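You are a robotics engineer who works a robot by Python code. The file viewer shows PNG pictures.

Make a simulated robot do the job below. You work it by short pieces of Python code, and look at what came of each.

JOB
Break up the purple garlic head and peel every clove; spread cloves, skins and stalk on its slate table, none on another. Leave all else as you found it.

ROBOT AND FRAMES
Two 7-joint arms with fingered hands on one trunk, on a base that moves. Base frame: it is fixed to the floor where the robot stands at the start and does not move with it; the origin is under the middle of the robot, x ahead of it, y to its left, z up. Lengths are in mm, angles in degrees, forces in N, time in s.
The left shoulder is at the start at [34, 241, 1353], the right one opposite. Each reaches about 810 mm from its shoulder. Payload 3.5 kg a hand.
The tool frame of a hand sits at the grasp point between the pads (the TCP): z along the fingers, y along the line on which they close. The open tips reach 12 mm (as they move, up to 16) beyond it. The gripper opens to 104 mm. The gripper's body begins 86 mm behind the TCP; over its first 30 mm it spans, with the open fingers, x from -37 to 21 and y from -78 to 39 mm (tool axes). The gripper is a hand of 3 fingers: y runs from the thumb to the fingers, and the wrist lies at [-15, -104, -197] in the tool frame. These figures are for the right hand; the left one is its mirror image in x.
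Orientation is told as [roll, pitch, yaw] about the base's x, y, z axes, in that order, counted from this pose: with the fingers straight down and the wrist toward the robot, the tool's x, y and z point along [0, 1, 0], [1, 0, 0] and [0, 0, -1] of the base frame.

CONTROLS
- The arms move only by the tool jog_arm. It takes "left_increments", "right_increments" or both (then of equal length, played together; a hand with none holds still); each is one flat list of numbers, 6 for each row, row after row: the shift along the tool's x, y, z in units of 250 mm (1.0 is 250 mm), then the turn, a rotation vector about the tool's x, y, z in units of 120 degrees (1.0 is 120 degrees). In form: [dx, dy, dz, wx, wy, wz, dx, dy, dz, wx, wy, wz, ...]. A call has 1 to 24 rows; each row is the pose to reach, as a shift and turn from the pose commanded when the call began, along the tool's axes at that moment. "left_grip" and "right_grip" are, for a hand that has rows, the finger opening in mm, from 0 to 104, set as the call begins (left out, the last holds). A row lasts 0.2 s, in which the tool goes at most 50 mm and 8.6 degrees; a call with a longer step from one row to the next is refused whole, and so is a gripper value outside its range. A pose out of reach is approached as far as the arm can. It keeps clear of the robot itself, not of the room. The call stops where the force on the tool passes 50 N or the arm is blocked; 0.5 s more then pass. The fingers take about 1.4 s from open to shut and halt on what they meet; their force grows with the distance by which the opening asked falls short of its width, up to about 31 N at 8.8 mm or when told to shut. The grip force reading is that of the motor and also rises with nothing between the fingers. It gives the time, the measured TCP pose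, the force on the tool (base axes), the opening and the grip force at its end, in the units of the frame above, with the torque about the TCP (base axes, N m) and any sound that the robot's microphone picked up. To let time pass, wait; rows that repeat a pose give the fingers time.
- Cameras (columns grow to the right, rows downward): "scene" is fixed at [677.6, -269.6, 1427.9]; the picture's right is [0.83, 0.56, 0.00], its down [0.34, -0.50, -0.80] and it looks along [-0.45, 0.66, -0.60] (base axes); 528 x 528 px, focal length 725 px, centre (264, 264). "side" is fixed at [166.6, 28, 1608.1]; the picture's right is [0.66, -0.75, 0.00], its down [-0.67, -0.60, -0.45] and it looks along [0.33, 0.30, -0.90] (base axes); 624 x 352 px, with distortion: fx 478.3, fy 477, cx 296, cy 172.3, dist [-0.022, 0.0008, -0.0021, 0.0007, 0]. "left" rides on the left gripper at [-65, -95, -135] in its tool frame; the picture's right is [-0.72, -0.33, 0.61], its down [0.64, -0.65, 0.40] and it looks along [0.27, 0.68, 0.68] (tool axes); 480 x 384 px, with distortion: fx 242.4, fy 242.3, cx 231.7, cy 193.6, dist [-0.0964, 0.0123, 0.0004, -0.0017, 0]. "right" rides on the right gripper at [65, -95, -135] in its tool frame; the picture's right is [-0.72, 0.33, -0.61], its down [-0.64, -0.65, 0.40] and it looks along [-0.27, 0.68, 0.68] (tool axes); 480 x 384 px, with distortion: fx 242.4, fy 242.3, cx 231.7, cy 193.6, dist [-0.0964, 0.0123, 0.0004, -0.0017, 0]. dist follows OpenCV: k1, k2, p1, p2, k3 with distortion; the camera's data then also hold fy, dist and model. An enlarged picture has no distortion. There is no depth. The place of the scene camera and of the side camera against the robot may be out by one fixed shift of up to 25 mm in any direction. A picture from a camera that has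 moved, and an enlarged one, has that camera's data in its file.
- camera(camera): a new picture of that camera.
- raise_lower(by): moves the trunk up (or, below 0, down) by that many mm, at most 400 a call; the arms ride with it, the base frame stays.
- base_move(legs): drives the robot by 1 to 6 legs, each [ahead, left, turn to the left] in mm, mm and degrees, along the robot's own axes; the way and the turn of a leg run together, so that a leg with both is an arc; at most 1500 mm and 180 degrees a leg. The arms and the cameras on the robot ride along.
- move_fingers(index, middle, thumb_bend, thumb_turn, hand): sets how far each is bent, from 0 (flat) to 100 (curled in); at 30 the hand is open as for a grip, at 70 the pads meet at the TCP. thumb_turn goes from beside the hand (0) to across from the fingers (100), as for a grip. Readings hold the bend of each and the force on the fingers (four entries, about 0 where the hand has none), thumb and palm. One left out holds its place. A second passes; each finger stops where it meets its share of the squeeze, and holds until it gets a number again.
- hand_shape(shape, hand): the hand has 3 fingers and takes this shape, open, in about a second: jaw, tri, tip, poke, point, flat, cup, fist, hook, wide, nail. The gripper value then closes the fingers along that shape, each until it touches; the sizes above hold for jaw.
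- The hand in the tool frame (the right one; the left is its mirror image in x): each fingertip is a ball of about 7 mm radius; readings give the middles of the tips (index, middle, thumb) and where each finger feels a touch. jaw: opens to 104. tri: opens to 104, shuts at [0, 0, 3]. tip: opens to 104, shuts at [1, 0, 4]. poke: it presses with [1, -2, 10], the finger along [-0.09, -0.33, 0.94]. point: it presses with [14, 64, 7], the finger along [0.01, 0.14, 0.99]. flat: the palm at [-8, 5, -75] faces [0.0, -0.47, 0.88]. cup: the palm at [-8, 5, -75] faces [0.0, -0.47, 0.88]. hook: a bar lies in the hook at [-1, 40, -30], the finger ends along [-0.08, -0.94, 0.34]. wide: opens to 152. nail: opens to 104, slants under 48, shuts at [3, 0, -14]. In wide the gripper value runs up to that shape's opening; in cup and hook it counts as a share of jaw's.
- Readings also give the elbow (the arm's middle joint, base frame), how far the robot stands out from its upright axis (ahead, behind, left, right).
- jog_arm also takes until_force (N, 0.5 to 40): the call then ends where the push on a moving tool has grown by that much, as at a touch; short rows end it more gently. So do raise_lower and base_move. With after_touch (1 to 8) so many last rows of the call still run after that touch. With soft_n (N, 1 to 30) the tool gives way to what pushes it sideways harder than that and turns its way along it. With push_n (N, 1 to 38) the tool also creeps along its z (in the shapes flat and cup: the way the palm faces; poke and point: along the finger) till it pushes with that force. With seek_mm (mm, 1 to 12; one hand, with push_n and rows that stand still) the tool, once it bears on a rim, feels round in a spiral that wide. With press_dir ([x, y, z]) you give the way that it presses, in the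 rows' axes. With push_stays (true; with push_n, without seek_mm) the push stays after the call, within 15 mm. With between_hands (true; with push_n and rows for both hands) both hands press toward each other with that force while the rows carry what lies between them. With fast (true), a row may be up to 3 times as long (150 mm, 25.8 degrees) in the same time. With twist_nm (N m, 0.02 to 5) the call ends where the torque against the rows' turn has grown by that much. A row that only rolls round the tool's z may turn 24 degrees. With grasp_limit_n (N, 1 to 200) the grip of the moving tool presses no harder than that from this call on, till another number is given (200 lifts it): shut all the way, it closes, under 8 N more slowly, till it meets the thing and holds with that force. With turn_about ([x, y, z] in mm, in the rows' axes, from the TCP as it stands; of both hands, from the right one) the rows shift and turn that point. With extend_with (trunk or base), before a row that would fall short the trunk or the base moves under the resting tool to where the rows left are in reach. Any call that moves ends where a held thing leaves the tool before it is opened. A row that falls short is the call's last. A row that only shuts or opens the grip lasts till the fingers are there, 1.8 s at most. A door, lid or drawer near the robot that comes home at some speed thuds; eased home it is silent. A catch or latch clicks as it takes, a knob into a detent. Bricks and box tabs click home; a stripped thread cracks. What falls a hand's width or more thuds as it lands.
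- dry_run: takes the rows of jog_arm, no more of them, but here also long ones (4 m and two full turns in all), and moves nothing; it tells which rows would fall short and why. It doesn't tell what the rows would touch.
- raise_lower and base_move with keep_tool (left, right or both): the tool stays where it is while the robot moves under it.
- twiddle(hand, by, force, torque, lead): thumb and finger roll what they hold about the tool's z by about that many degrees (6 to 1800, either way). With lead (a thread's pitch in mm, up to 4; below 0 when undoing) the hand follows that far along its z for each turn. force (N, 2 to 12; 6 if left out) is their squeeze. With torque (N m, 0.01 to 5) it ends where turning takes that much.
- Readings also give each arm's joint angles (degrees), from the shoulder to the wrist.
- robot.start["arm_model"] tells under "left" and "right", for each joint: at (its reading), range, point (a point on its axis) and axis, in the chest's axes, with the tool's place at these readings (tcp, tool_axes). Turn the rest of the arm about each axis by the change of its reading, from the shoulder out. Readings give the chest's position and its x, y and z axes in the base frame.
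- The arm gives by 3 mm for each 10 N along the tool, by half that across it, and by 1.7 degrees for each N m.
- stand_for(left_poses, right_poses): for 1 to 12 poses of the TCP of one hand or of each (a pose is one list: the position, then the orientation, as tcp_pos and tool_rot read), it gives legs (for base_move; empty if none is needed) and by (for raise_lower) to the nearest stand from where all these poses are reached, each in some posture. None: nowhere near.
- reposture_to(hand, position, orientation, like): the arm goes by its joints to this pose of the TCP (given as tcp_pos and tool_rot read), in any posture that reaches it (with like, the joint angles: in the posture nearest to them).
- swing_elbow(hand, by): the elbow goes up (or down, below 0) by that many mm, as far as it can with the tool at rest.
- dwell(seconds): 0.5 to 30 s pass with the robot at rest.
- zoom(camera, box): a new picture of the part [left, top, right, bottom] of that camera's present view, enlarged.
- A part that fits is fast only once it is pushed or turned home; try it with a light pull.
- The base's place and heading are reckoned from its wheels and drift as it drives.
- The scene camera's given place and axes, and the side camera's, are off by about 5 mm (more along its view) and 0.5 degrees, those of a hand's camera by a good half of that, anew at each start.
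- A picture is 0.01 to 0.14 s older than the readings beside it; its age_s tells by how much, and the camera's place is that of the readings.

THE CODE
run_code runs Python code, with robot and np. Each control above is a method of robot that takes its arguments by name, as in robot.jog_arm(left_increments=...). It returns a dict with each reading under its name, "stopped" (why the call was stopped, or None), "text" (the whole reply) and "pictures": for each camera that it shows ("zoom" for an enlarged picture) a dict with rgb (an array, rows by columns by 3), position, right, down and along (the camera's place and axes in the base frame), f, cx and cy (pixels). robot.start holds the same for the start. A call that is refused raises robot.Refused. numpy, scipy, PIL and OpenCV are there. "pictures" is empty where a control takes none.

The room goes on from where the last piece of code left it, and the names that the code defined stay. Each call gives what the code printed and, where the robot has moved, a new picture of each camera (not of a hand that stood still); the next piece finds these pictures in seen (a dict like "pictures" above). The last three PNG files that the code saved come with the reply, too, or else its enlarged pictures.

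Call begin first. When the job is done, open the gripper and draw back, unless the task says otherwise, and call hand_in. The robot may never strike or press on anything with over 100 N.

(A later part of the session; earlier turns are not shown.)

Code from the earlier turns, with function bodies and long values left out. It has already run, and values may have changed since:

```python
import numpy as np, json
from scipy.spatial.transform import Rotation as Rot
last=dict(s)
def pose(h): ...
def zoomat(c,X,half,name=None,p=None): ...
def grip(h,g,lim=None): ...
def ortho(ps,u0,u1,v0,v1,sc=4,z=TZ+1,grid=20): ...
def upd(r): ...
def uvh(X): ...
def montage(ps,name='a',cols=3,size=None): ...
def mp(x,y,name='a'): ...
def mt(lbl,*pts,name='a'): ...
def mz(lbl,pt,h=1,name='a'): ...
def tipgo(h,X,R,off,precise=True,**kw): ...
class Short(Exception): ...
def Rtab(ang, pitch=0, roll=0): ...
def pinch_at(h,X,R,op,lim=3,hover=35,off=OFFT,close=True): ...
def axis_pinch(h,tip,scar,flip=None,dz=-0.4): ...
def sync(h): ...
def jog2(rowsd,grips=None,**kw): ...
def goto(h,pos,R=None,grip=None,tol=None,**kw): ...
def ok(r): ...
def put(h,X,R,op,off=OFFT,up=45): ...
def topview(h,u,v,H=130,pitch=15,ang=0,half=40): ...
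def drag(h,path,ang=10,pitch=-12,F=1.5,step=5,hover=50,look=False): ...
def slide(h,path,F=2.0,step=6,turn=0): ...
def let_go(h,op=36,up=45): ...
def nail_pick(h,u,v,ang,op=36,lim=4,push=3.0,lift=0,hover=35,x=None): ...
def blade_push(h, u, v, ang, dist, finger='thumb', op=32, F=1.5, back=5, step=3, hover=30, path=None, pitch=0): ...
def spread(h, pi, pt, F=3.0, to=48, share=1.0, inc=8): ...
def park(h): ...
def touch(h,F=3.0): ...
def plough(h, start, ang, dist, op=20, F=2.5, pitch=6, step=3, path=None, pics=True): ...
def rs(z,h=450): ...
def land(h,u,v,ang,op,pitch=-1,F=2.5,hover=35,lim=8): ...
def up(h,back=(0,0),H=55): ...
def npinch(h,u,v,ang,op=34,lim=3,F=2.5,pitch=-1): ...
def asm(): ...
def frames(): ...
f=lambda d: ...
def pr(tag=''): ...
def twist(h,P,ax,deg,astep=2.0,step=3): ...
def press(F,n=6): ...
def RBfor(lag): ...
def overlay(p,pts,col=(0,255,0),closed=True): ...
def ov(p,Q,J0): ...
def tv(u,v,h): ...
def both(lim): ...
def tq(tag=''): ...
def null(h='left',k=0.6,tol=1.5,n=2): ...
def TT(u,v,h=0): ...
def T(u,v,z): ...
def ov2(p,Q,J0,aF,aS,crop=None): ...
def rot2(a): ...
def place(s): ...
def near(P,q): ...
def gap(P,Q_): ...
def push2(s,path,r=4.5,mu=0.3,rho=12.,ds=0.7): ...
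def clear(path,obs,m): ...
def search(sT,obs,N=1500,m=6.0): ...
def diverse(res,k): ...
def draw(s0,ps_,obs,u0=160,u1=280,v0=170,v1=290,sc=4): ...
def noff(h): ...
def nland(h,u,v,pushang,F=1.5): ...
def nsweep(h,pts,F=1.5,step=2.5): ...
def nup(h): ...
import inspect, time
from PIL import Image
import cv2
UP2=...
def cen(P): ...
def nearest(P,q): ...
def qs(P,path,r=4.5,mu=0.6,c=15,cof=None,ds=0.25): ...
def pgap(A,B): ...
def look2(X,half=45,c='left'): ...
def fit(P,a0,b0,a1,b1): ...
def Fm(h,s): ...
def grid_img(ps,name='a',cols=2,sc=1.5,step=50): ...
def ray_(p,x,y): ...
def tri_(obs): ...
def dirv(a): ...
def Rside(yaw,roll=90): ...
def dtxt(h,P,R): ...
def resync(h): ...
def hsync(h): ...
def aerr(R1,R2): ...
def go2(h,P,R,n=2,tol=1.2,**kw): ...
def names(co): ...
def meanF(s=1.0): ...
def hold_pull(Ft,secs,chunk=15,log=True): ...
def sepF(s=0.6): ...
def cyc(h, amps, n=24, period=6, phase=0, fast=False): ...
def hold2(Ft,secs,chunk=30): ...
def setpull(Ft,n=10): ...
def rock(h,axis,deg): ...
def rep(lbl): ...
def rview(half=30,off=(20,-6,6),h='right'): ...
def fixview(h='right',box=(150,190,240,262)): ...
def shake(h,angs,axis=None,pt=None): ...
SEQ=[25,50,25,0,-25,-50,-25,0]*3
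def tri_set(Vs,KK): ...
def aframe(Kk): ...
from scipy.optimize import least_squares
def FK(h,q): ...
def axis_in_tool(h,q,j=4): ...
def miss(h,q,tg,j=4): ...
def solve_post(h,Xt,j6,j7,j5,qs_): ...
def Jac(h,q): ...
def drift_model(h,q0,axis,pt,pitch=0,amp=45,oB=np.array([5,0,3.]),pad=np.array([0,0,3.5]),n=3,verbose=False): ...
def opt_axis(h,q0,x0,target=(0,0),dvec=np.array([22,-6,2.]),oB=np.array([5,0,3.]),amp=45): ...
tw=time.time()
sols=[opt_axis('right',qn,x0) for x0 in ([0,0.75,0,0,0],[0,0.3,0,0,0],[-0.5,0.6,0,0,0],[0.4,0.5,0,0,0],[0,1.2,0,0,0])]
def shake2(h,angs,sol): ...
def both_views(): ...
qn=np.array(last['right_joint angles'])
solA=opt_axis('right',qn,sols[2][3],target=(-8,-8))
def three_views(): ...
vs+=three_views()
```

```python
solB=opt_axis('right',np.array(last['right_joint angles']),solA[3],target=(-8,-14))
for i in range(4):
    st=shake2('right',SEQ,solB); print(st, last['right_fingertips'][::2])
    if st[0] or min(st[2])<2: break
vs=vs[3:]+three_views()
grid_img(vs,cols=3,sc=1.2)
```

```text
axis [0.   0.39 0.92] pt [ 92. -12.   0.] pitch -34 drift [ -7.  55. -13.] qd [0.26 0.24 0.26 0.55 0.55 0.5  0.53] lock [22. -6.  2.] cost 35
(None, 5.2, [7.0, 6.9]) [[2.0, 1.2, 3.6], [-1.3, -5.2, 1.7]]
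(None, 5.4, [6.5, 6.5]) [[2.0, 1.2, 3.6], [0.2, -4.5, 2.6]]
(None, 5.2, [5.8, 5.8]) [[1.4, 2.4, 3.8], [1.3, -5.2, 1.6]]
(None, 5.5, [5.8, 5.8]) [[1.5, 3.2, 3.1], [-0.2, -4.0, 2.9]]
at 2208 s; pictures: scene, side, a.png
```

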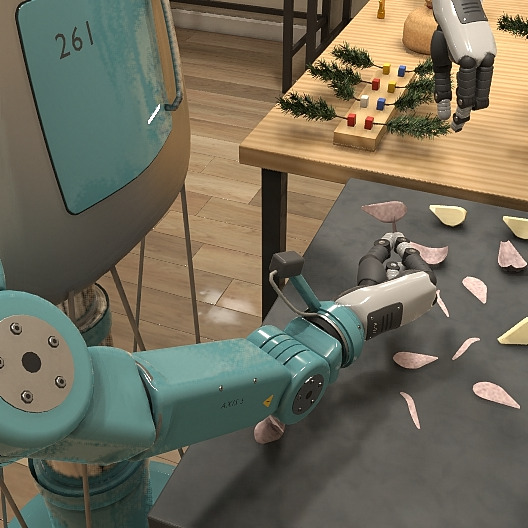

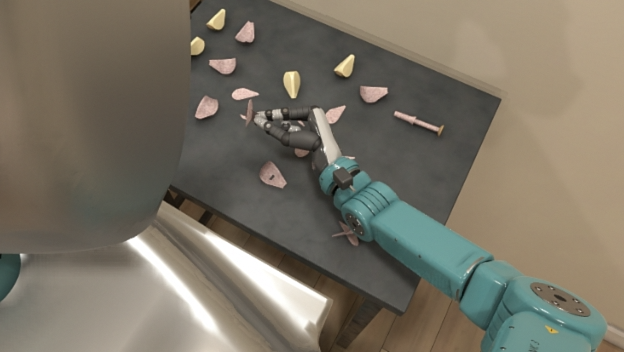

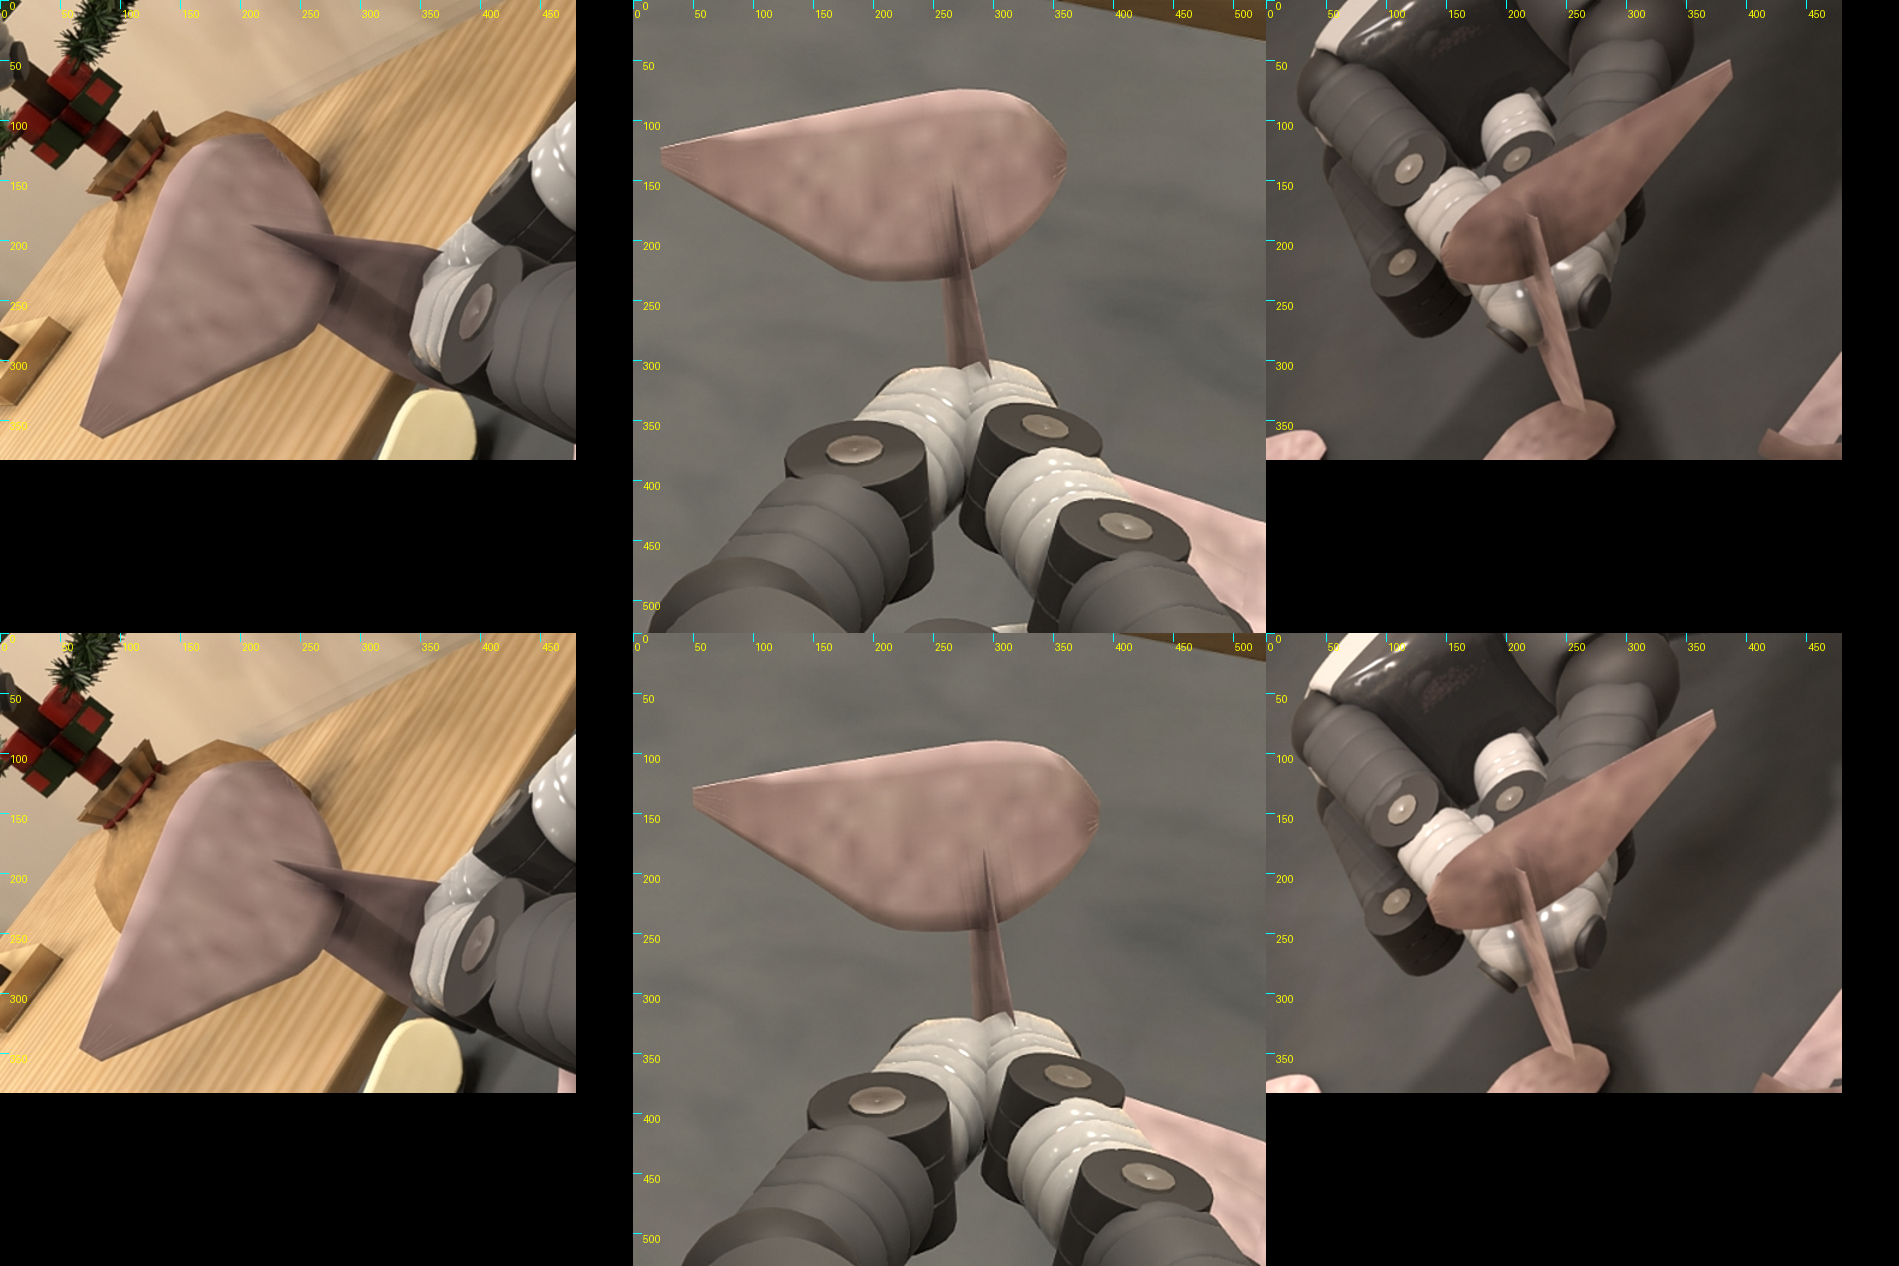

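```python
print(go2('right',TT(215,175,90),Rside(15,90)))
print(last['right_joint angles'], uvh(np.array(last['right_elbow'])).round())
solC=opt_axis('right',np.array(last['right_joint angles']),solB[3],target=(-8,-14),dvec=np.array([30,-6,2.]))
dm=drift_model('right',np.array(last['right_joint angles']),*solC[:3],amp=50)
for q in dm[2]:
    Pf,Rf,pts,axs=FK('right',q); print(q.round(),uvh(Pf).round(),'wrist',uvh(pts[5]).round(),'elbow',uvh(pts[3]).round())
```

```text
(np.float64(2.0), np.float64(0.1))
[54.1, 24.7, -108.1, 48.4, 38.4, 56.9, 117.0] [  -4. -117.  284.]
axis [-0.18  0.4   0.9 ] pt [27. 33.  0.] pitch -10 drift [-384.  244. -101.] qd [0.5  1.94 0.18 4.23 0.32 2.11 0.98] lock [29. -4.  7.] cost 68
[  63.   39. -114.   82.   54.   30.  147.] [205. 174. 121.] wrist [119. -32. 137.] elbow [  -7. -185.  334.]
[   6. -116. -120. -255.   29.  203.  162.] [-355.  310.  733.] wrist [-388.  103.  810.] elbow [-240.  246.  621.]
at 2210 s; pictures: scene, right, side
```

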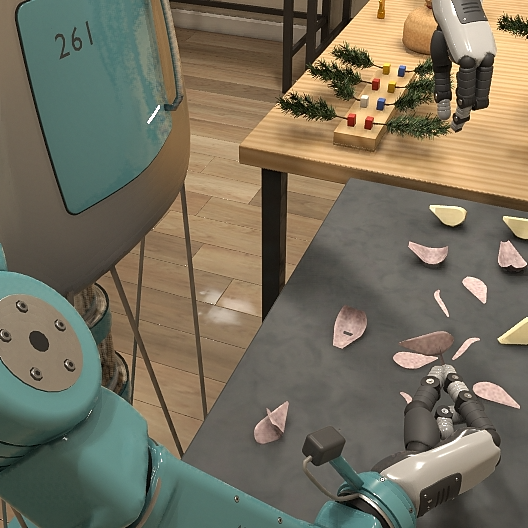

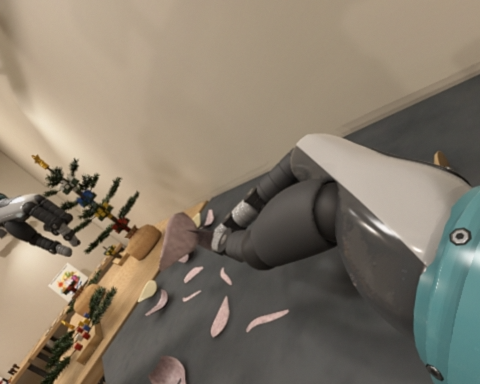

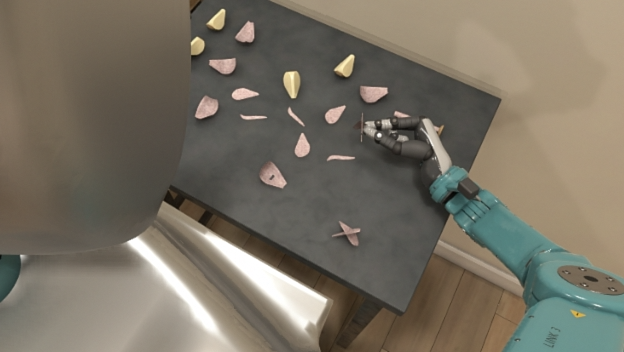

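```python
def ik_to(h,q,Pt,Rt,n=30):
    q=np.array(q,float)
    for i in range(n):
        Pf,Rf,J=Jac(h,q); e_=np.r_[Pt-Pf,Rot.from_matrix(Rt@Rf.T).as_rotvec()]
        q=q+np.degrees(np.linalg.pinv(J)@e_)/min(max(n-5-i,1),8)
    return q
qn=np.array(last['right_joint angles']); cands={}
for yaw,roll in ((-15,90),(-15,65),(0,65),(-30,75)):
    q=ik_to('right',qn,TT(205,180,90),Rside(yaw,roll)); print(yaw,roll,q.round())
    for x0 in (solB[3],[0,0.4,-40,55,-15]):
        s_=opt_axis('right',q,x0,target=(-6,-12),dvec=np.array([30,-6,2.])); cands[(yaw,roll,round(x0[2]))]=(q,s_)
```

```text
-15 90 [ 29.  34. -76.  81.  69.  33.  64.]
axis [0.02 0.3  0.95] pt [-4. 21.  0.] pitch -5 drift [ -5.  54. -11.] qd [0.1  0.16 0.06 0.43 0.49 0.43 0.71] lock [30. -6.  1.] cost 15
axis [0.02 0.3  0.95] pt [-4. 20.  0.] pitch -5 drift [ -5.  54. -11.] qd [0.1  0.16 0.06 0.43 0.49 0.44 0.71] lock [30. -6.  1.] cost 15
-15 65 [  4.  19. -28. 100.  32. -22.  59.]
axis [0.1  0.41 0.91] pt [ -7. -29.   0.] pitch 32 drift [ -6.  38. -11.] qd [0.01 0.26 0.21 0.18 0.4  0.33 0.51] lock [30. -7. -0.] cost 14
axis [0.1  0.41 0.91] pt [ -7. -29.   0.] pitch 32 drift [ -6.  38. -11.] qd [0.01 0.26 0.21 0.18 0.4  0.33 0.51] lock [30. -7. -0.] cost 14
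0 65 [ 35.  40. -69.  92.  48.  -2.  72.]
axis [0.1  0.38 0.92] pt [-7. -1.  0.] pitch 2 drift [ -6.  30. -12.] qd [0.07 0.02 0.02 0.09 0.62 0.34 0.51] lock [30. -7. -0.] cost 3
axis [0.1  0.38 0.92] pt [-7.  1.  0.] pitch 2 drift [ -6.  30. -12.] qd [0.07 0.02 0.03 0.09 0.62 0.34 0.51] lock [30. -7. -0.] cost 3
-30 75 [  6.  25. -46.  98. 124.  23. -19.]
axis [0.08 0.37 0.93] pt [18. -3.  0.] pitch 57 drift [-5. 28. -9.] qd [0.16 0.27 0.12 0.13 0.85 0.13 0.31] lock [30. -7.  0.] cost 26
axis [0.09 0.36 0.93] pt [29. -9.  0.] pitch 58 drift [ -5.  29. -10.] qd [0.15 0.28 0.1  0.15 0.84 0.12 0.3 ] lock [30. -7. -0.] cost 25
at 2210 s; pictures: none, as the robot has not moved
```

```python
print(go2('right',TT(205,180,95),Rside(0,65)))
qn=np.array(last['right_joint angles']); print(qn)
solC=opt_axis('right',qn,[0.1,0.4,-7,0,2],target=(-6,-12),dvec=np.array([30,-6,2.]))
HP=np.array([[x,y,z] for x in (-37,24) for y,z in ((-20,10),(20,10),(45,-30),(45,-90),(-78,-115),(-55,-40))]+[[85,-110,-150],[45,-80,-120],[45,-115,-150]],float)
def clear_of(h,qs_):
    for q in qs_:
        Pf,Rf,pts,axs=FK(h,q); hh=[uvh(Pf+Rf@(p*[1 if h=='right' else -1,1,1]))[2] for p in HP]
        print(q.round(),uvh(Pf).round(),'lowest',round(min(hh)),'wrist',uvh(pts[5]).round(),'elbow',uvh(pts[3]).round())
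clear_of('right',drift_model('right',qn,*solC[:3],amp=50)[2])
```

```text
(np.float64(1.1), np.float64(0.4))
[ 34.7  40.6 -68.7  92.7  54.   -3.   66.8]
axis [0.09 0.39 0.92] pt [ -6. -14.   0.] pitch 10 drift [-8. 26. -9.] qd [0.04 0.07 0.11 0.07 0.47 0.33 0.52] lock [30. -7. -0.] cost 10
[ 33.  38. -64.  90.  75. -19.  92.] [209. 183.  80.] lowest 25 wrist [115.  -2. 165.] elbow [ -81. -180.  255.]
[ 35.  43. -72.  93.  30.  12.  43.] [194. 178. 102.] lowest 67 wrist [ 93. -14. 157.] elbow [ -83. -200.  270.]
at 2212 s; pictures: scene, right, side
```

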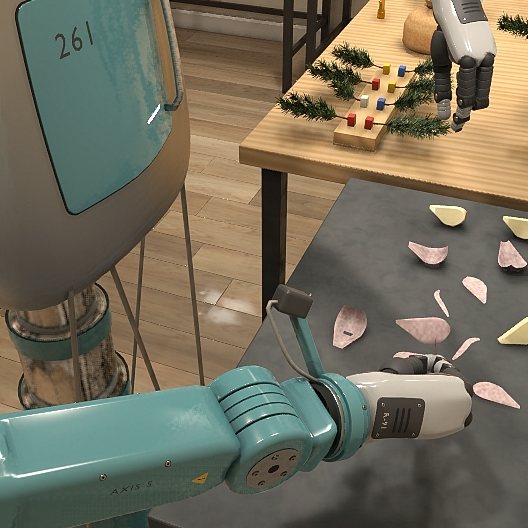

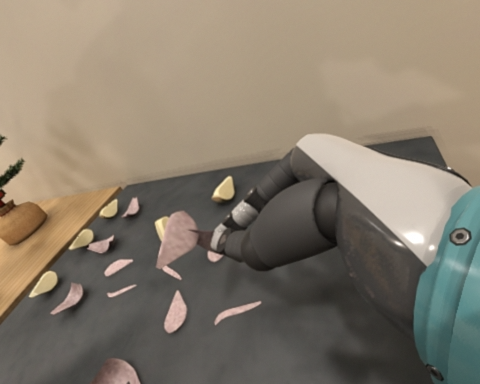

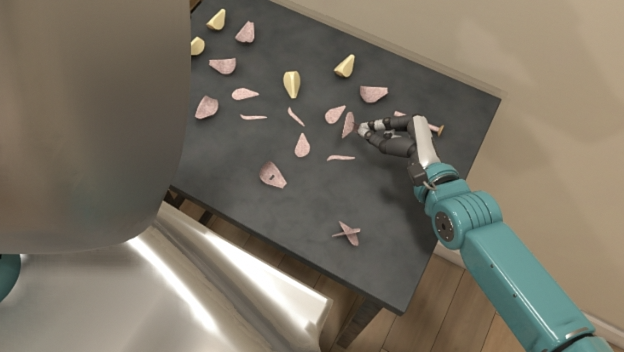

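```python
print(go2('right',TT(205,180,107),Rside(0,65)))
q0=np.array(last['right_joint angles'])
print(shake2('right',[12,25,38,50],solC),np.array(last['right_joint angles']).round(),uvh(pose('right')[0]).round())
hsync('right'); print(go2('right',TT(205,180,107),Rside(0,65)))
def two_views():
    Pr,Rr=pose('right'); Xc=Pr+Rr@np.array([20,-6,6.])
    return [fixview(box=(140,185,240,265)),zoomat('scene',Xc,36),zoomat('side',Xc,25)]
vs=two_views()
for i in range(4):
    st=shake2('right',SEQ,solC); print(st, last['right_fingertips'][::2])
    if st[0] or min(st[2])<2: break
vs+=two_views()
grid_img(vs,cols=3,sc=1.05)
```

```text
(np.float64(1.1), np.float64(0.4))
(None, 1.3, [5.7, 5.7]) [ 28.  37. -56.  92.  71. -24.  92.] [209. 184.  94.]
(np.float64(2.1), np.float64(0.5))
(None, 5.6, [6.5, 6.5]) [[0.9, 2.1, 3.0], [0.8, -4.4, 2.0]]
(None, 5.2, [6.7, 6.6]) [[0.9, 2.1, 3.0], [0.8, -4.4, 2.0]]
(None, 5.3, [6.0, 6.0]) [[0.9, 2.1, 3.0], [0.0, -4.8, 2.0]]
(None, 5.3, [0.1, 0.0]) [[2.0, 3.1, 3.8], [-1.0, -4.2, 2.7]]
at 2238 s; pictures: scene, right, side, a.png
```

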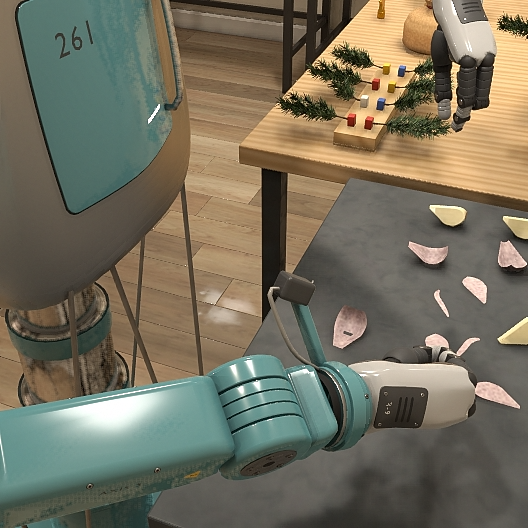

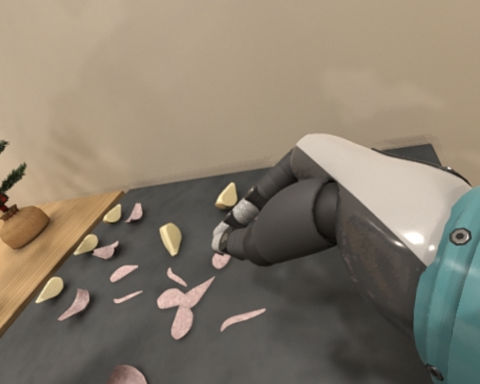

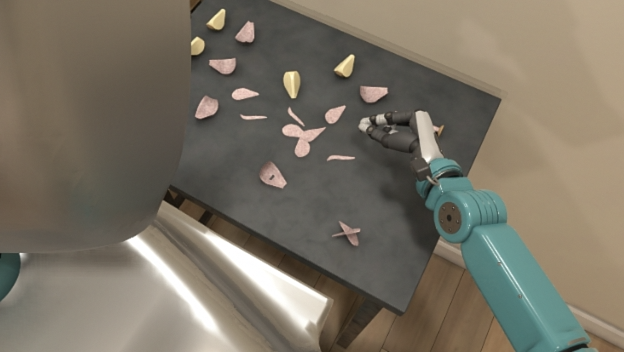

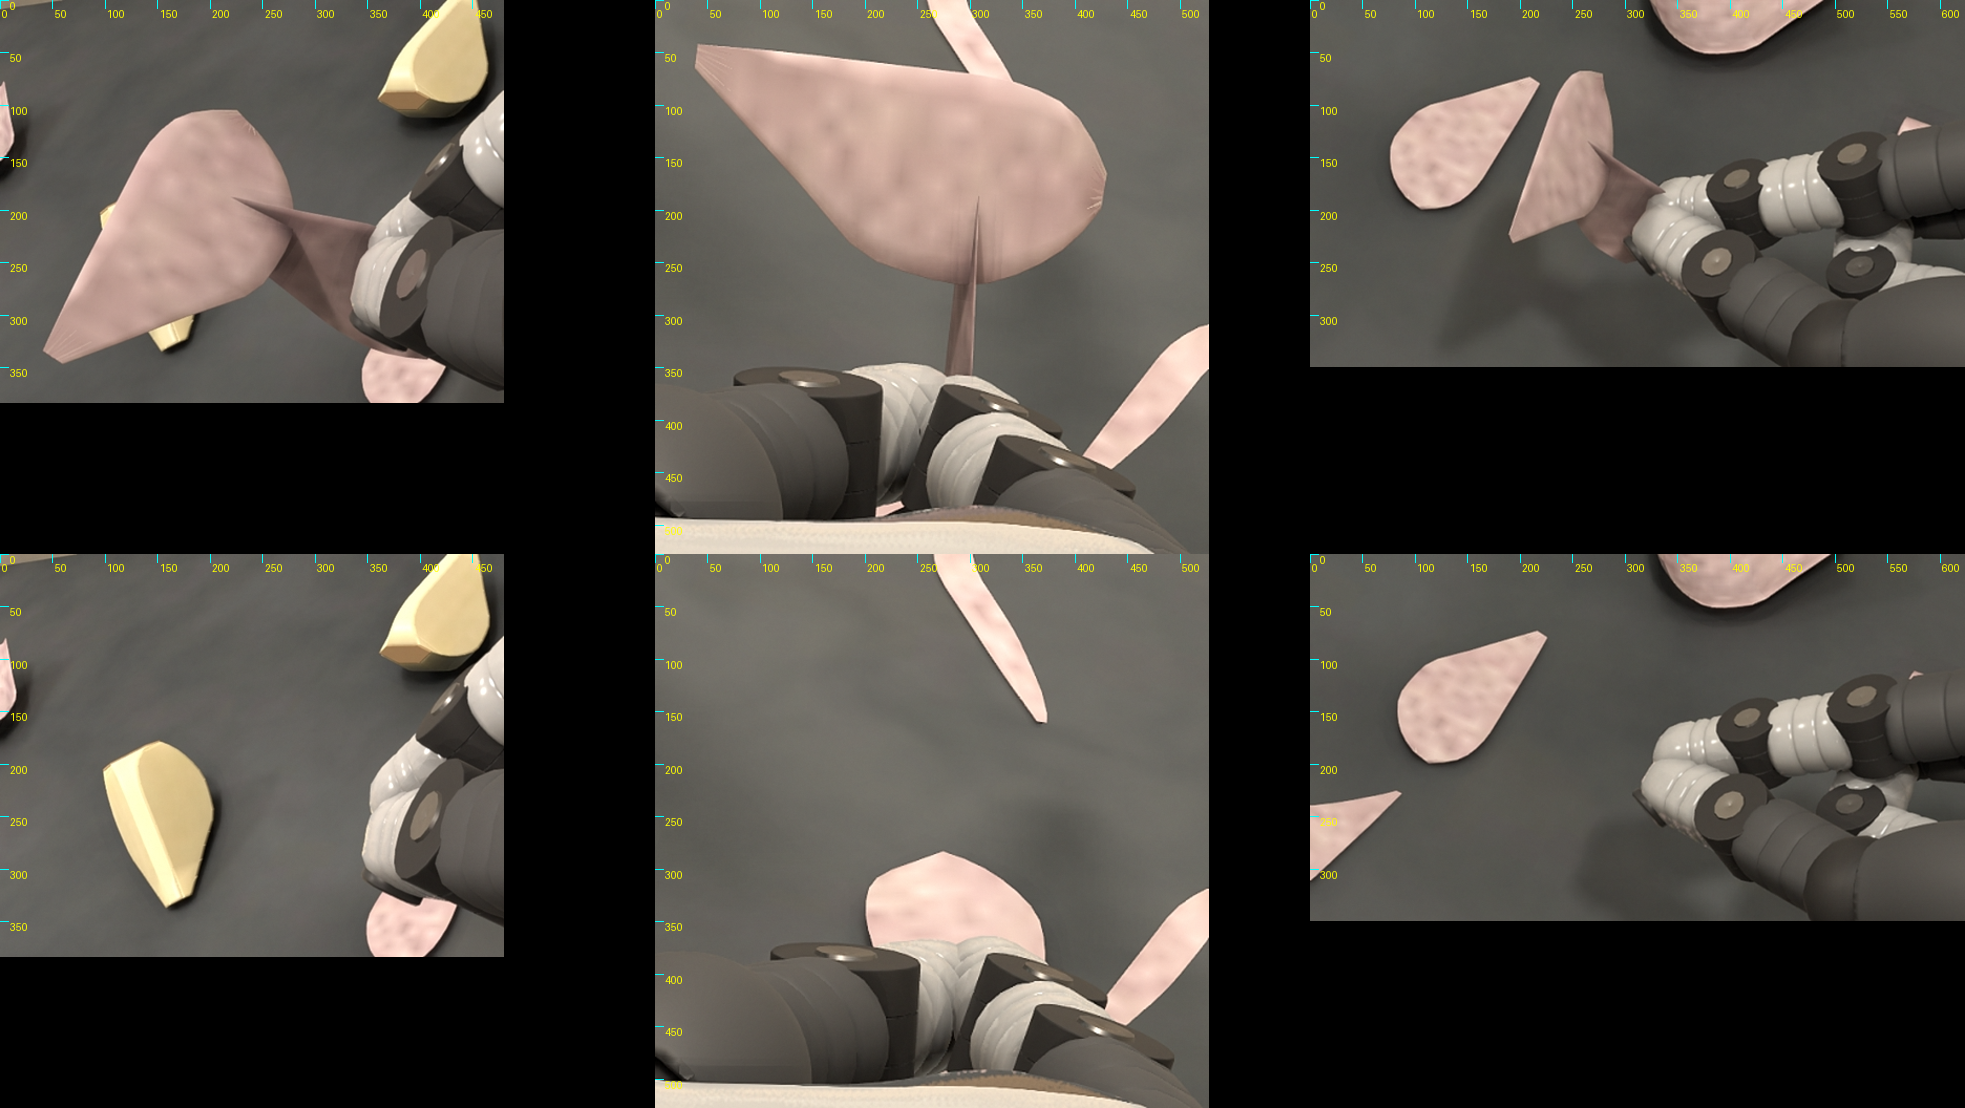

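```python
grip('right',30)
print(go2('right',TT(130,200,130),Rtab(20,10)))
Xc=TT(200,290,0)
ps=[zoomat(c,Xc,60) for c in ('right','left','side','scene')]
grid_img(ps,name='b',sc=1.2)
o_=ortho([ps[0]],140,280,230,370,sc=6,grid=10); Image.fromarray(o_).save('a.png')
```

```text
(np.float64(2.2), np.float64(0.4))
at 2243 s; pictures: scene, right, side, b.png, a.png
```

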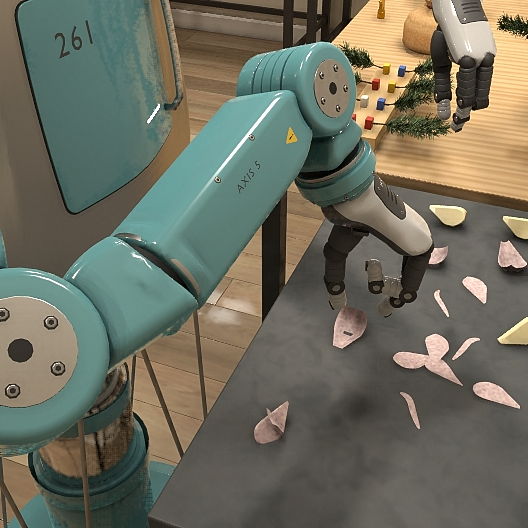

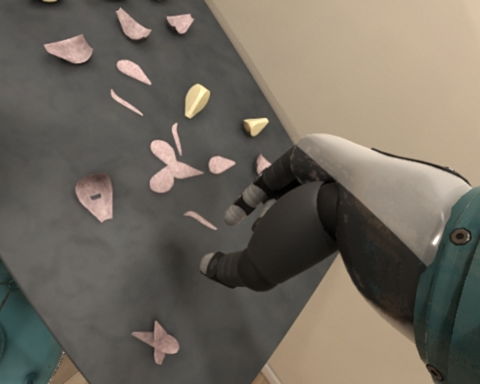

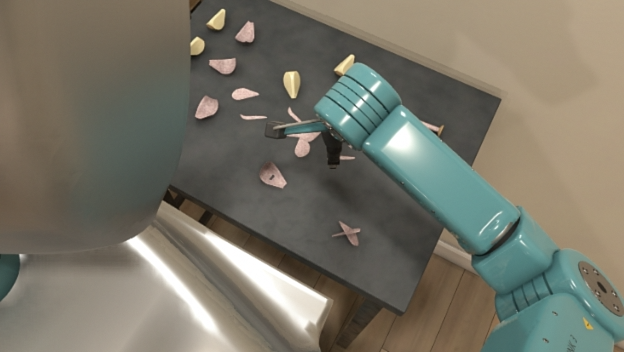

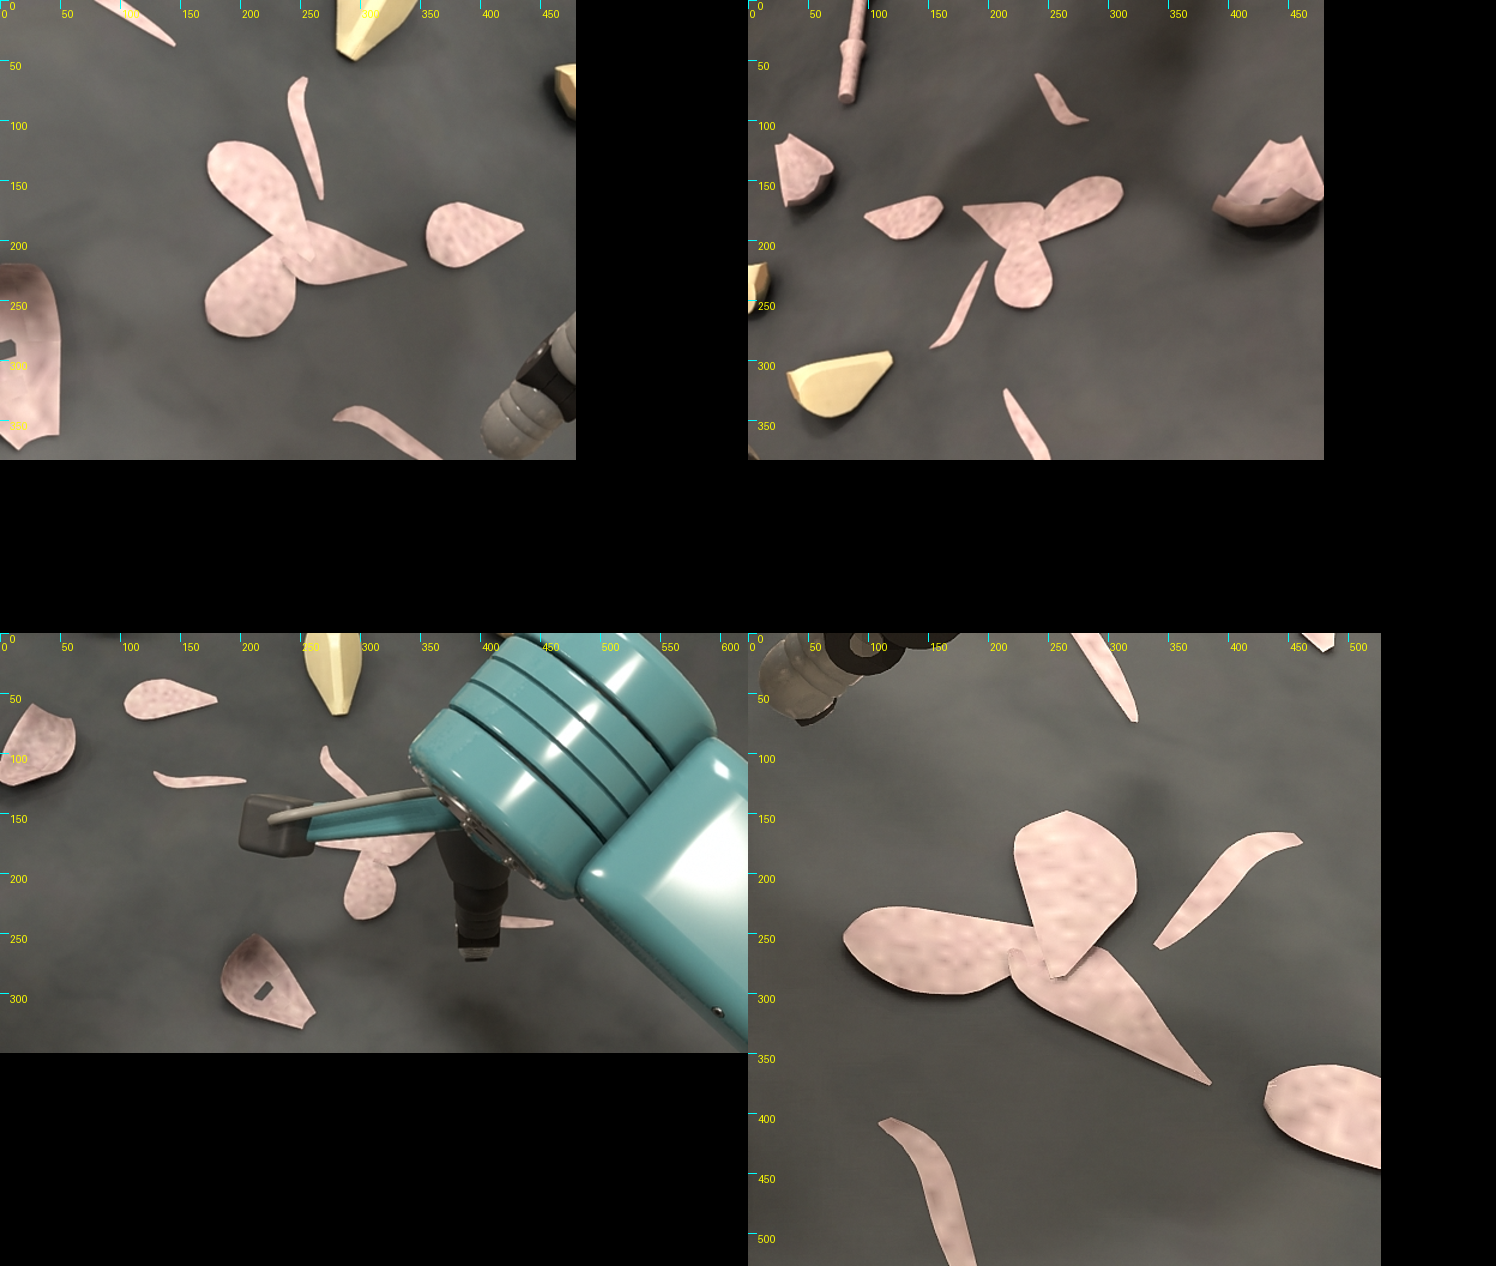

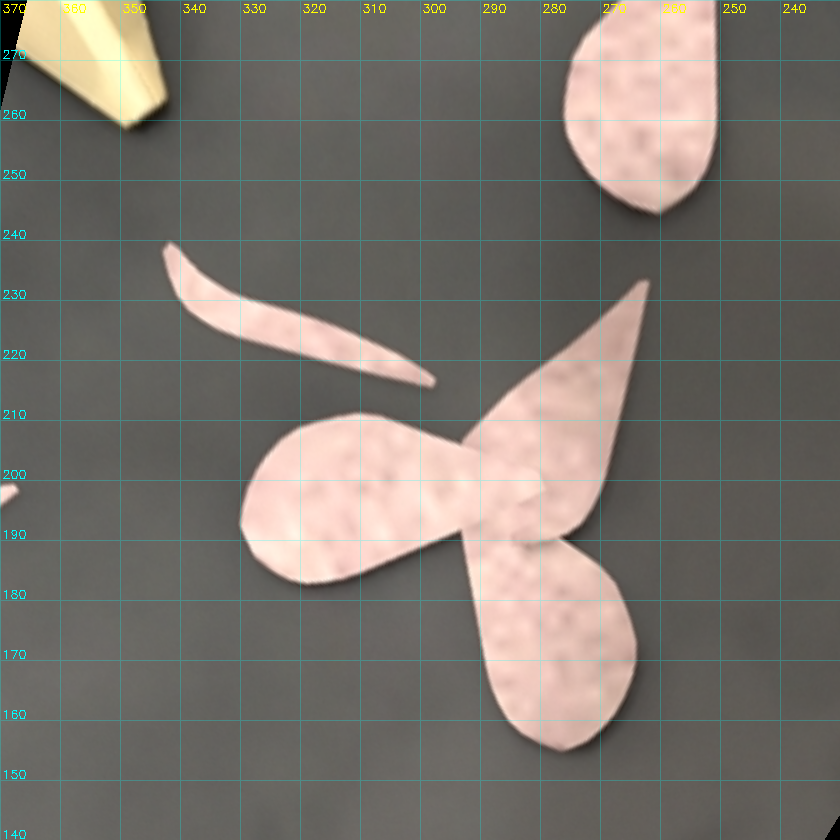

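```python
def hull(P): return cv2.convexHull(np.array(P,np.float32))[:,0,:].astype(float)
def ccw(P):
    P=np.array(P,float); return P if np.sum(P[:,0]*np.roll(P[:,1],-1)-P[:,1]*np.roll(P[:,0],-1))>0 else P[::-1]
def vis(tip,base): return ccw(hull(fit(UP2,(220.6,234.5),(173,219),tip,base)))
UPm=UP2*[1,-1]
def hid(tip,base): return ccw(hull(fit(UPm,(220.6,-234.5),(173,-219),tip,base)))
def sdist(P,q):
    a=P;b=np.roll(P,-1,0);ab=b-a;t_=np.clip(((q-a)*ab).sum(1)/(ab*ab).sum(1),0,1);c=a+t_[:,None]*ab;dd=np.hypot(*(q-c).T);i=dd.argmin()
    inside=((ab[:,0]*(q-a)[:,1]-ab[:,1]*(q-a)[:,0])>0).all()
    return (-dd[i] if inside else dd[i]),c[i]
def ovl(A,B): return cv2.intersectConvexConvex(A.astype(np.float32),B.astype(np.float32))[0]
def gap2(A,B):
    o_=ovl(A,B)
    if o_>0: return -np.sqrt(o_)
    Af=A.astype(np.float32);Bf=B.astype(np.float32)
    return min(min(-cv2.pointPolygonTest(Bf,(float(p[0]),float(p[1])),True) for p in A),min(-cv2.pointPolygonTest(Af,(float(p[0]),float(p[1])),True) for p in B))
def dens(path,ds):
    pts=[np.array(path[0],float)]
    for a_,b_ in zip(path[:-1],path[1:]):
        a_=np.array(a_,float);b_=np.array(b_,float);n=max(1,int(np.ceil(np.linalg.norm(b_-a_)/ds))); pts+=[a_+(b_-a_)*(i+1)/n for i in range(n)]
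    return pts
def qs2(P,path,r=4.5,mu=0.4,c=15,dc=(0,0),ds=0.8):
    C=cen(P)+dc; pts=dens(path,ds); tr=[]
    for k in range(1,len(pts)):
        q=pts[k]; vp=q-pts[k-1]; dd,cp=sdist(P,q)
        if dd<r:
            n=(cp-q)/dd if abs(dd)>1e-6 else vp/np.linalg.norm(vp); t_=np.array([-n[1],n[0]]); rr=cp-C; rp=np.array([-rr[1],rr[0]])
            M=np.eye(2)+np.outer(rp,rp)/c**2; F=np.linalg.solve(M,n*(r-dd)+t_*(vp@t_))
            if F@n<=0 or abs(F@t_)>mu*(F@n):
                F=n+np.sign(F@t_)*mu*t_; F=F*(r-dd)/max((M@F)@n,1e-3)
            w=(rp@F)/c**2; Rz_=np.array([[np.cos(w),-np.sin(w)],[np.sin(w),np.cos(w)]]); P=(P-C)@Rz_.T+C+F; C=C+F
        if k%5==0: tr.append(P)
    return P,tr
def d2(x): return np.array([np.cos(np.radians(x)),np.sin(np.radians(x))])
def plan(W,name,N=3000,arange=(70,285),seed=0,cap=25,tall=()):
    rg=np.random.default_rng(seed); X_=W[name]; oth={k:v for k,v in W.items() if k!=name}; C=cen(X_); ov0={k:ovl(X_,v) for k,v in oth.items()}; out=[]
    near_={k:v for k,v in oth.items() if np.linalg.norm(cen(v)-C)<130}
    for it in range(N):
        s_=C+rg.uniform(-36,36,2); dd=sdist(X_,s_)[0]
        if not 6.5<dd<11 or min(sdist(v,s_)[0] for v in near_.values())<6.5: continue
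        for rep_ in range(6):
            a0=rg.uniform(*arange); L1=rg.uniform(12,28); a1=np.clip(a0+rg.uniform(-40,40),*arange); L2=rg.uniform(12,35)
            path=[s_,s_+d2(a0)*L1]; path.append(path[1]+d2(a1)*L2); pts=dens(path,3)
            if min(sdist(X_,q)[0] for q in pts[:7])>2: continue
            if min(sdist(v,q)[0] for v in near_.values() for q in pts)<5.5: continue
            th=[s_+d2(a0)*48,path[1]+d2(a0)*48,path[2]+d2(a1)*48]
            if any(sdist(W[k],q)[0]<14 for k in tall for q in dens(th,6)): continue
            sc_=[]
            for mu,c,dc in ((0.4,15,(0,0)),(0.3,12,(2,-2)),(0.7,17,(-2,2))):
                Q_,tr=qs2(X_,path,mu=mu,c=c,dc=np.array(dc)); g_=min(cap,min(gap2(Q_,v) for v in near_.values()))
                pen=max([max(ovl(p,v)-ov0[k]-(0 if ov0[k]==0 else 25),0)*(1 if ov0[k]==0 else 0.15) for p in tr for k,v in near_.items()]+[0])
                sc_.append(g_-pen)
                if sc_[0]<0: break
            if len(sc_)==3: out.append((round(min(sc_)-0.03*(L1+L2),1),[tuple(p.round(1)) for p in path],round(a0),round(a1)))
    return sorted(out,key=lambda x:-x[0])
def drawW(W,paths=(),name='a',box=(110,300,200,400),sc=4.5):
    from PIL import ImageDraw
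    im=Image.new('RGB',(int((box[3]-box[2])*sc),int((box[1]-box[0])*sc)),(60,60,60)); dr=ImageDraw.Draw(im)
    px=lambda p:((box[3]-p[1])*sc,(box[1]-p[0])*sc)
    for k,v in W.items(): dr.polygon([px(p) for p in v],outline=(255,200,200)); dr.text(px(cen(v)),k)
    cols=['yellow','cyan','lime','orange']
    for i,(nm,path) in enumerate(paths):
        dr.line([px(p) for p in path],fill=cols[i%4],width=2); dr.polygon([px(p) for p in qs2(W[nm],path)[0]],outline=cols[i%4])
    im.save(name+'.png')
def boxp(u0,u1,v0,v1): return ccw([[u0,v0],[u1,v0],[u1,v1],[u0,v1]])
W={'S0':vis((202,293),(155,276)),'S1':hid((233,262.5),(189,284)),'S2':vis((199,279),(193,330)),'odd':hid((216.5,297),(240,342)),
   'S266':vis((295,254),(244.5,261)),'H205':hid((204,186),(176,227)),'H392':hid((201,366),(182,412)),'S432':vis((238,406),(212,449)),
   'shell':boxp(82,116,266,318),'clove':ccw(hull([(259,348),(263,342),(300,348),(305,368),(285,372)]))}
tw=time.time(); PL={}
for nm in ('S2','S1','S0'):
    PL[nm]=plan(W,nm,N=2500,tall=('shell','clove')); print(nm,len(PL[nm]),round(time.time()-tw))
    for x in PL[nm][:3]: print('  ',x[0],np.array(x[1]).tolist(),x[2:])
drawW(W,[(nm,PL[nm][0][1]) for nm in PL if PL[nm]])
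```

```text
S2 0 3
S1 0 8
S0 8 12
   8.2 [[189.1, 265.0], [172.6, 283.6], [166.7, 303.5]] (132, 107)
   7.7 [[189.1, 260.2], [175.8, 280.7], [166.0, 312.2]] (123, 107)
   6.3 [[186.3, 263.0], [181.3, 280.9], [162.6, 304.4]] (106, 128)
at 2243 s; pictures: a.png
```

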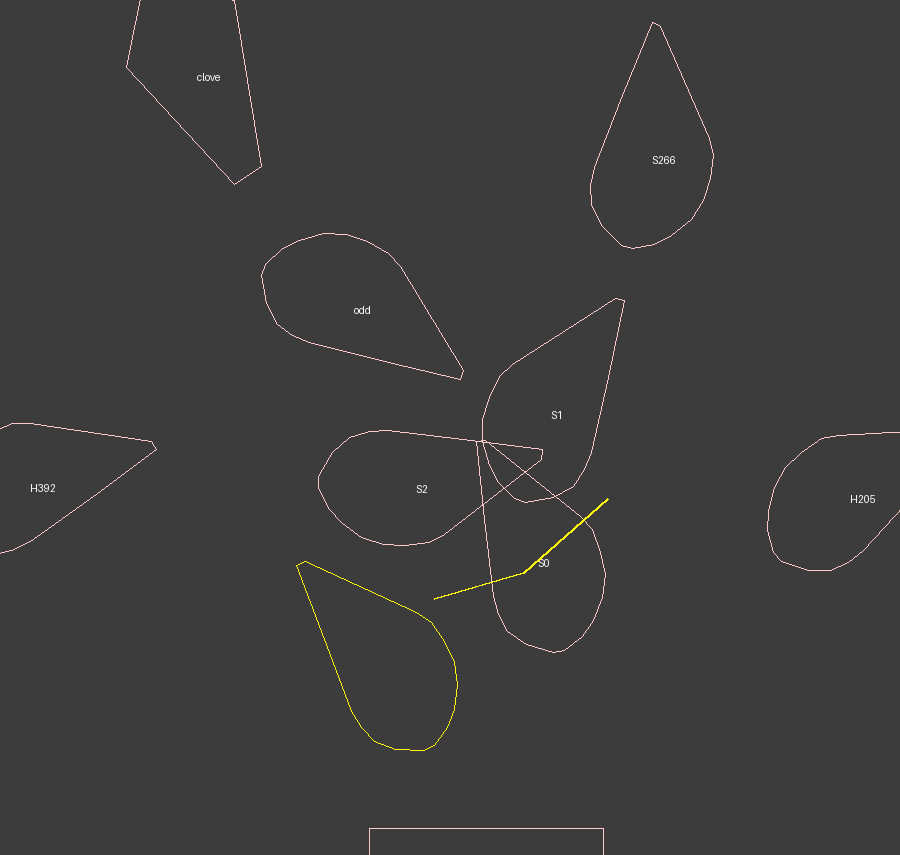

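```python
W['S2']=hid((199,279),(193,330)); W['S266']=hid((295,252),(244.5,261))
def overlay(pics,W,box,paths=(),sc=4.5,name='a'):
    from PIL import ImageDraw
    im=Image.fromarray(ortho(pics,*box,sc=sc,grid=20)); dr=ImageDraw.Draw(im)
    px=lambda p:((box[3]-p[1])*sc,(box[1]-p[0])*sc)
    for k,v in W.items(): dr.polygon([px(p) for p in v],outline=(255,0,0)); dr.text(px(cen(v)),k,fill=(0,0,255))
    cols=['yellow','cyan','lime','orange']
    for i,(nm,path) in enumerate(paths):
        dr.line([px(p) for p in path],fill=cols[i%4],width=2); dr.polygon([px(p) for p in qs2(W[nm],path)[0]],outline=cols[i%4])
    im.save(name+'.png')
PL={}
for nm in ('S2','S1','S0'):
    PL[nm]=plan(W,nm,N=6000,tall=('shell','clove')); print(nm,len(PL[nm]))
    for x in PL[nm][:3]: print('  ',x[0],np.array(x[1]).tolist(),x[2:])
wide=zoomat('right',TT(200,310,0),130)
overlay([wide],W,(100,310,180,460),[(nm,PL[nm][0][1]) for nm in PL if PL[nm]])
```

```text
S2 0
S1 0
S0 56
   13.1 [[190.6, 265.1], [177.4, 279.8], [171.9, 307.5]] (132, 101)
   12.5 [[186.6, 262.6], [182.5, 277.9], [171.2, 305.4]] (105, 112)
   12.3 [[188.8, 261.7], [172.8, 283.3], [167.3, 312.8]] (127, 101)
at 2243 s; pictures: a.png
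```

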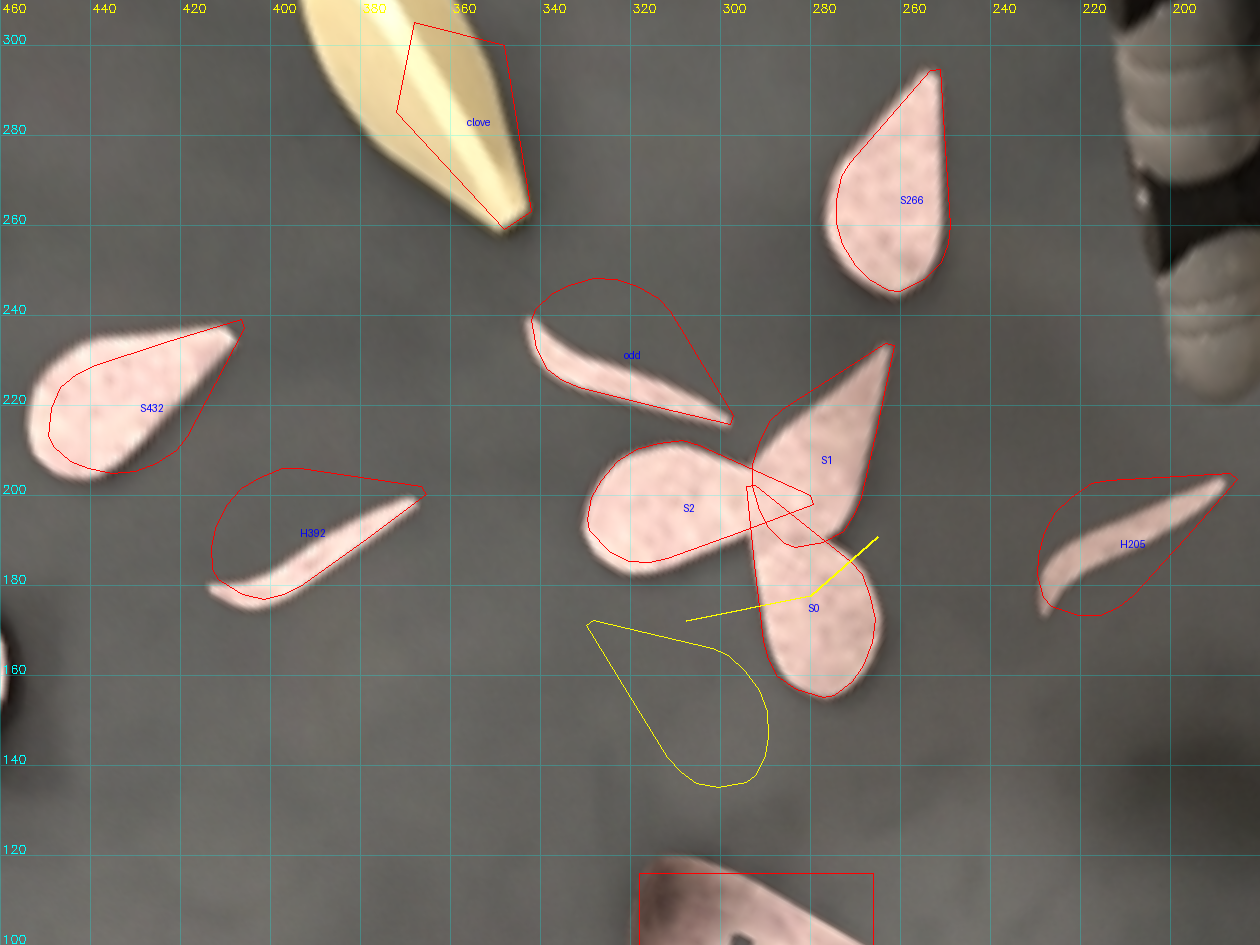

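```python
W['H205']=vis((204,186),(176,227)); W['S432']=hid((235,407),(212,453))
for ext in ([],[(166,325)],[(170,330)],[(160,325)]):
    pth=[(190,263.5),(177.4,279.8),(171,306)]+ext
    print(ext,[ (lambda Q_:(cen(Q_).round().tolist(),round(min(gap2(Q_,v) for k,v in W.items() if k!='S0'))))(qs2(W['S0'],pth,mu=m,c=c,dc=np.array(dc))[0]) for m,c,dc in ((0.4,15,(0,0)),(0.3,12,(2,-2)),(0.7,17,(-2,2)))])
go2('right',TT(110,40,180),Rtab(15)); go2('right',TT(100,-60,190),Rtab(15))
upd(robot.hand_shape(shape='nail',hand='left')); grip('left',42,8); hsync('left')
nland('left',190,262.5,130)
montage(look2(TT(188,278,0),42),'a',cols=2,size=620)
```

```text
[] [([154.0, 311.0], 14), ([153.0, 308.0], 14), ([155.0, 315.0], 15)]
[(166, 325)] [([148.0, 315.0], 15), ([149.0, 309.0], 16), ([149.0, 323.0], 16)]
[(170, 330)] [([151.0, 314.0], 18), ([151.0, 309.0], 18), ([152.0, 319.0], 19)]
[(160, 325)] [([143.0, 317.0], 11), ([146.0, 310.0], 14), ([142.0, 328.0], 11)]
nail at [190.6 263.3   1.3] [[-5.2, 25.6, -6.0], None, None] [2.3, 0.0, 0.1, 0.0, 0.0, 0.0]
at 2257 s; pictures: scene, right, left, side, a.png
```

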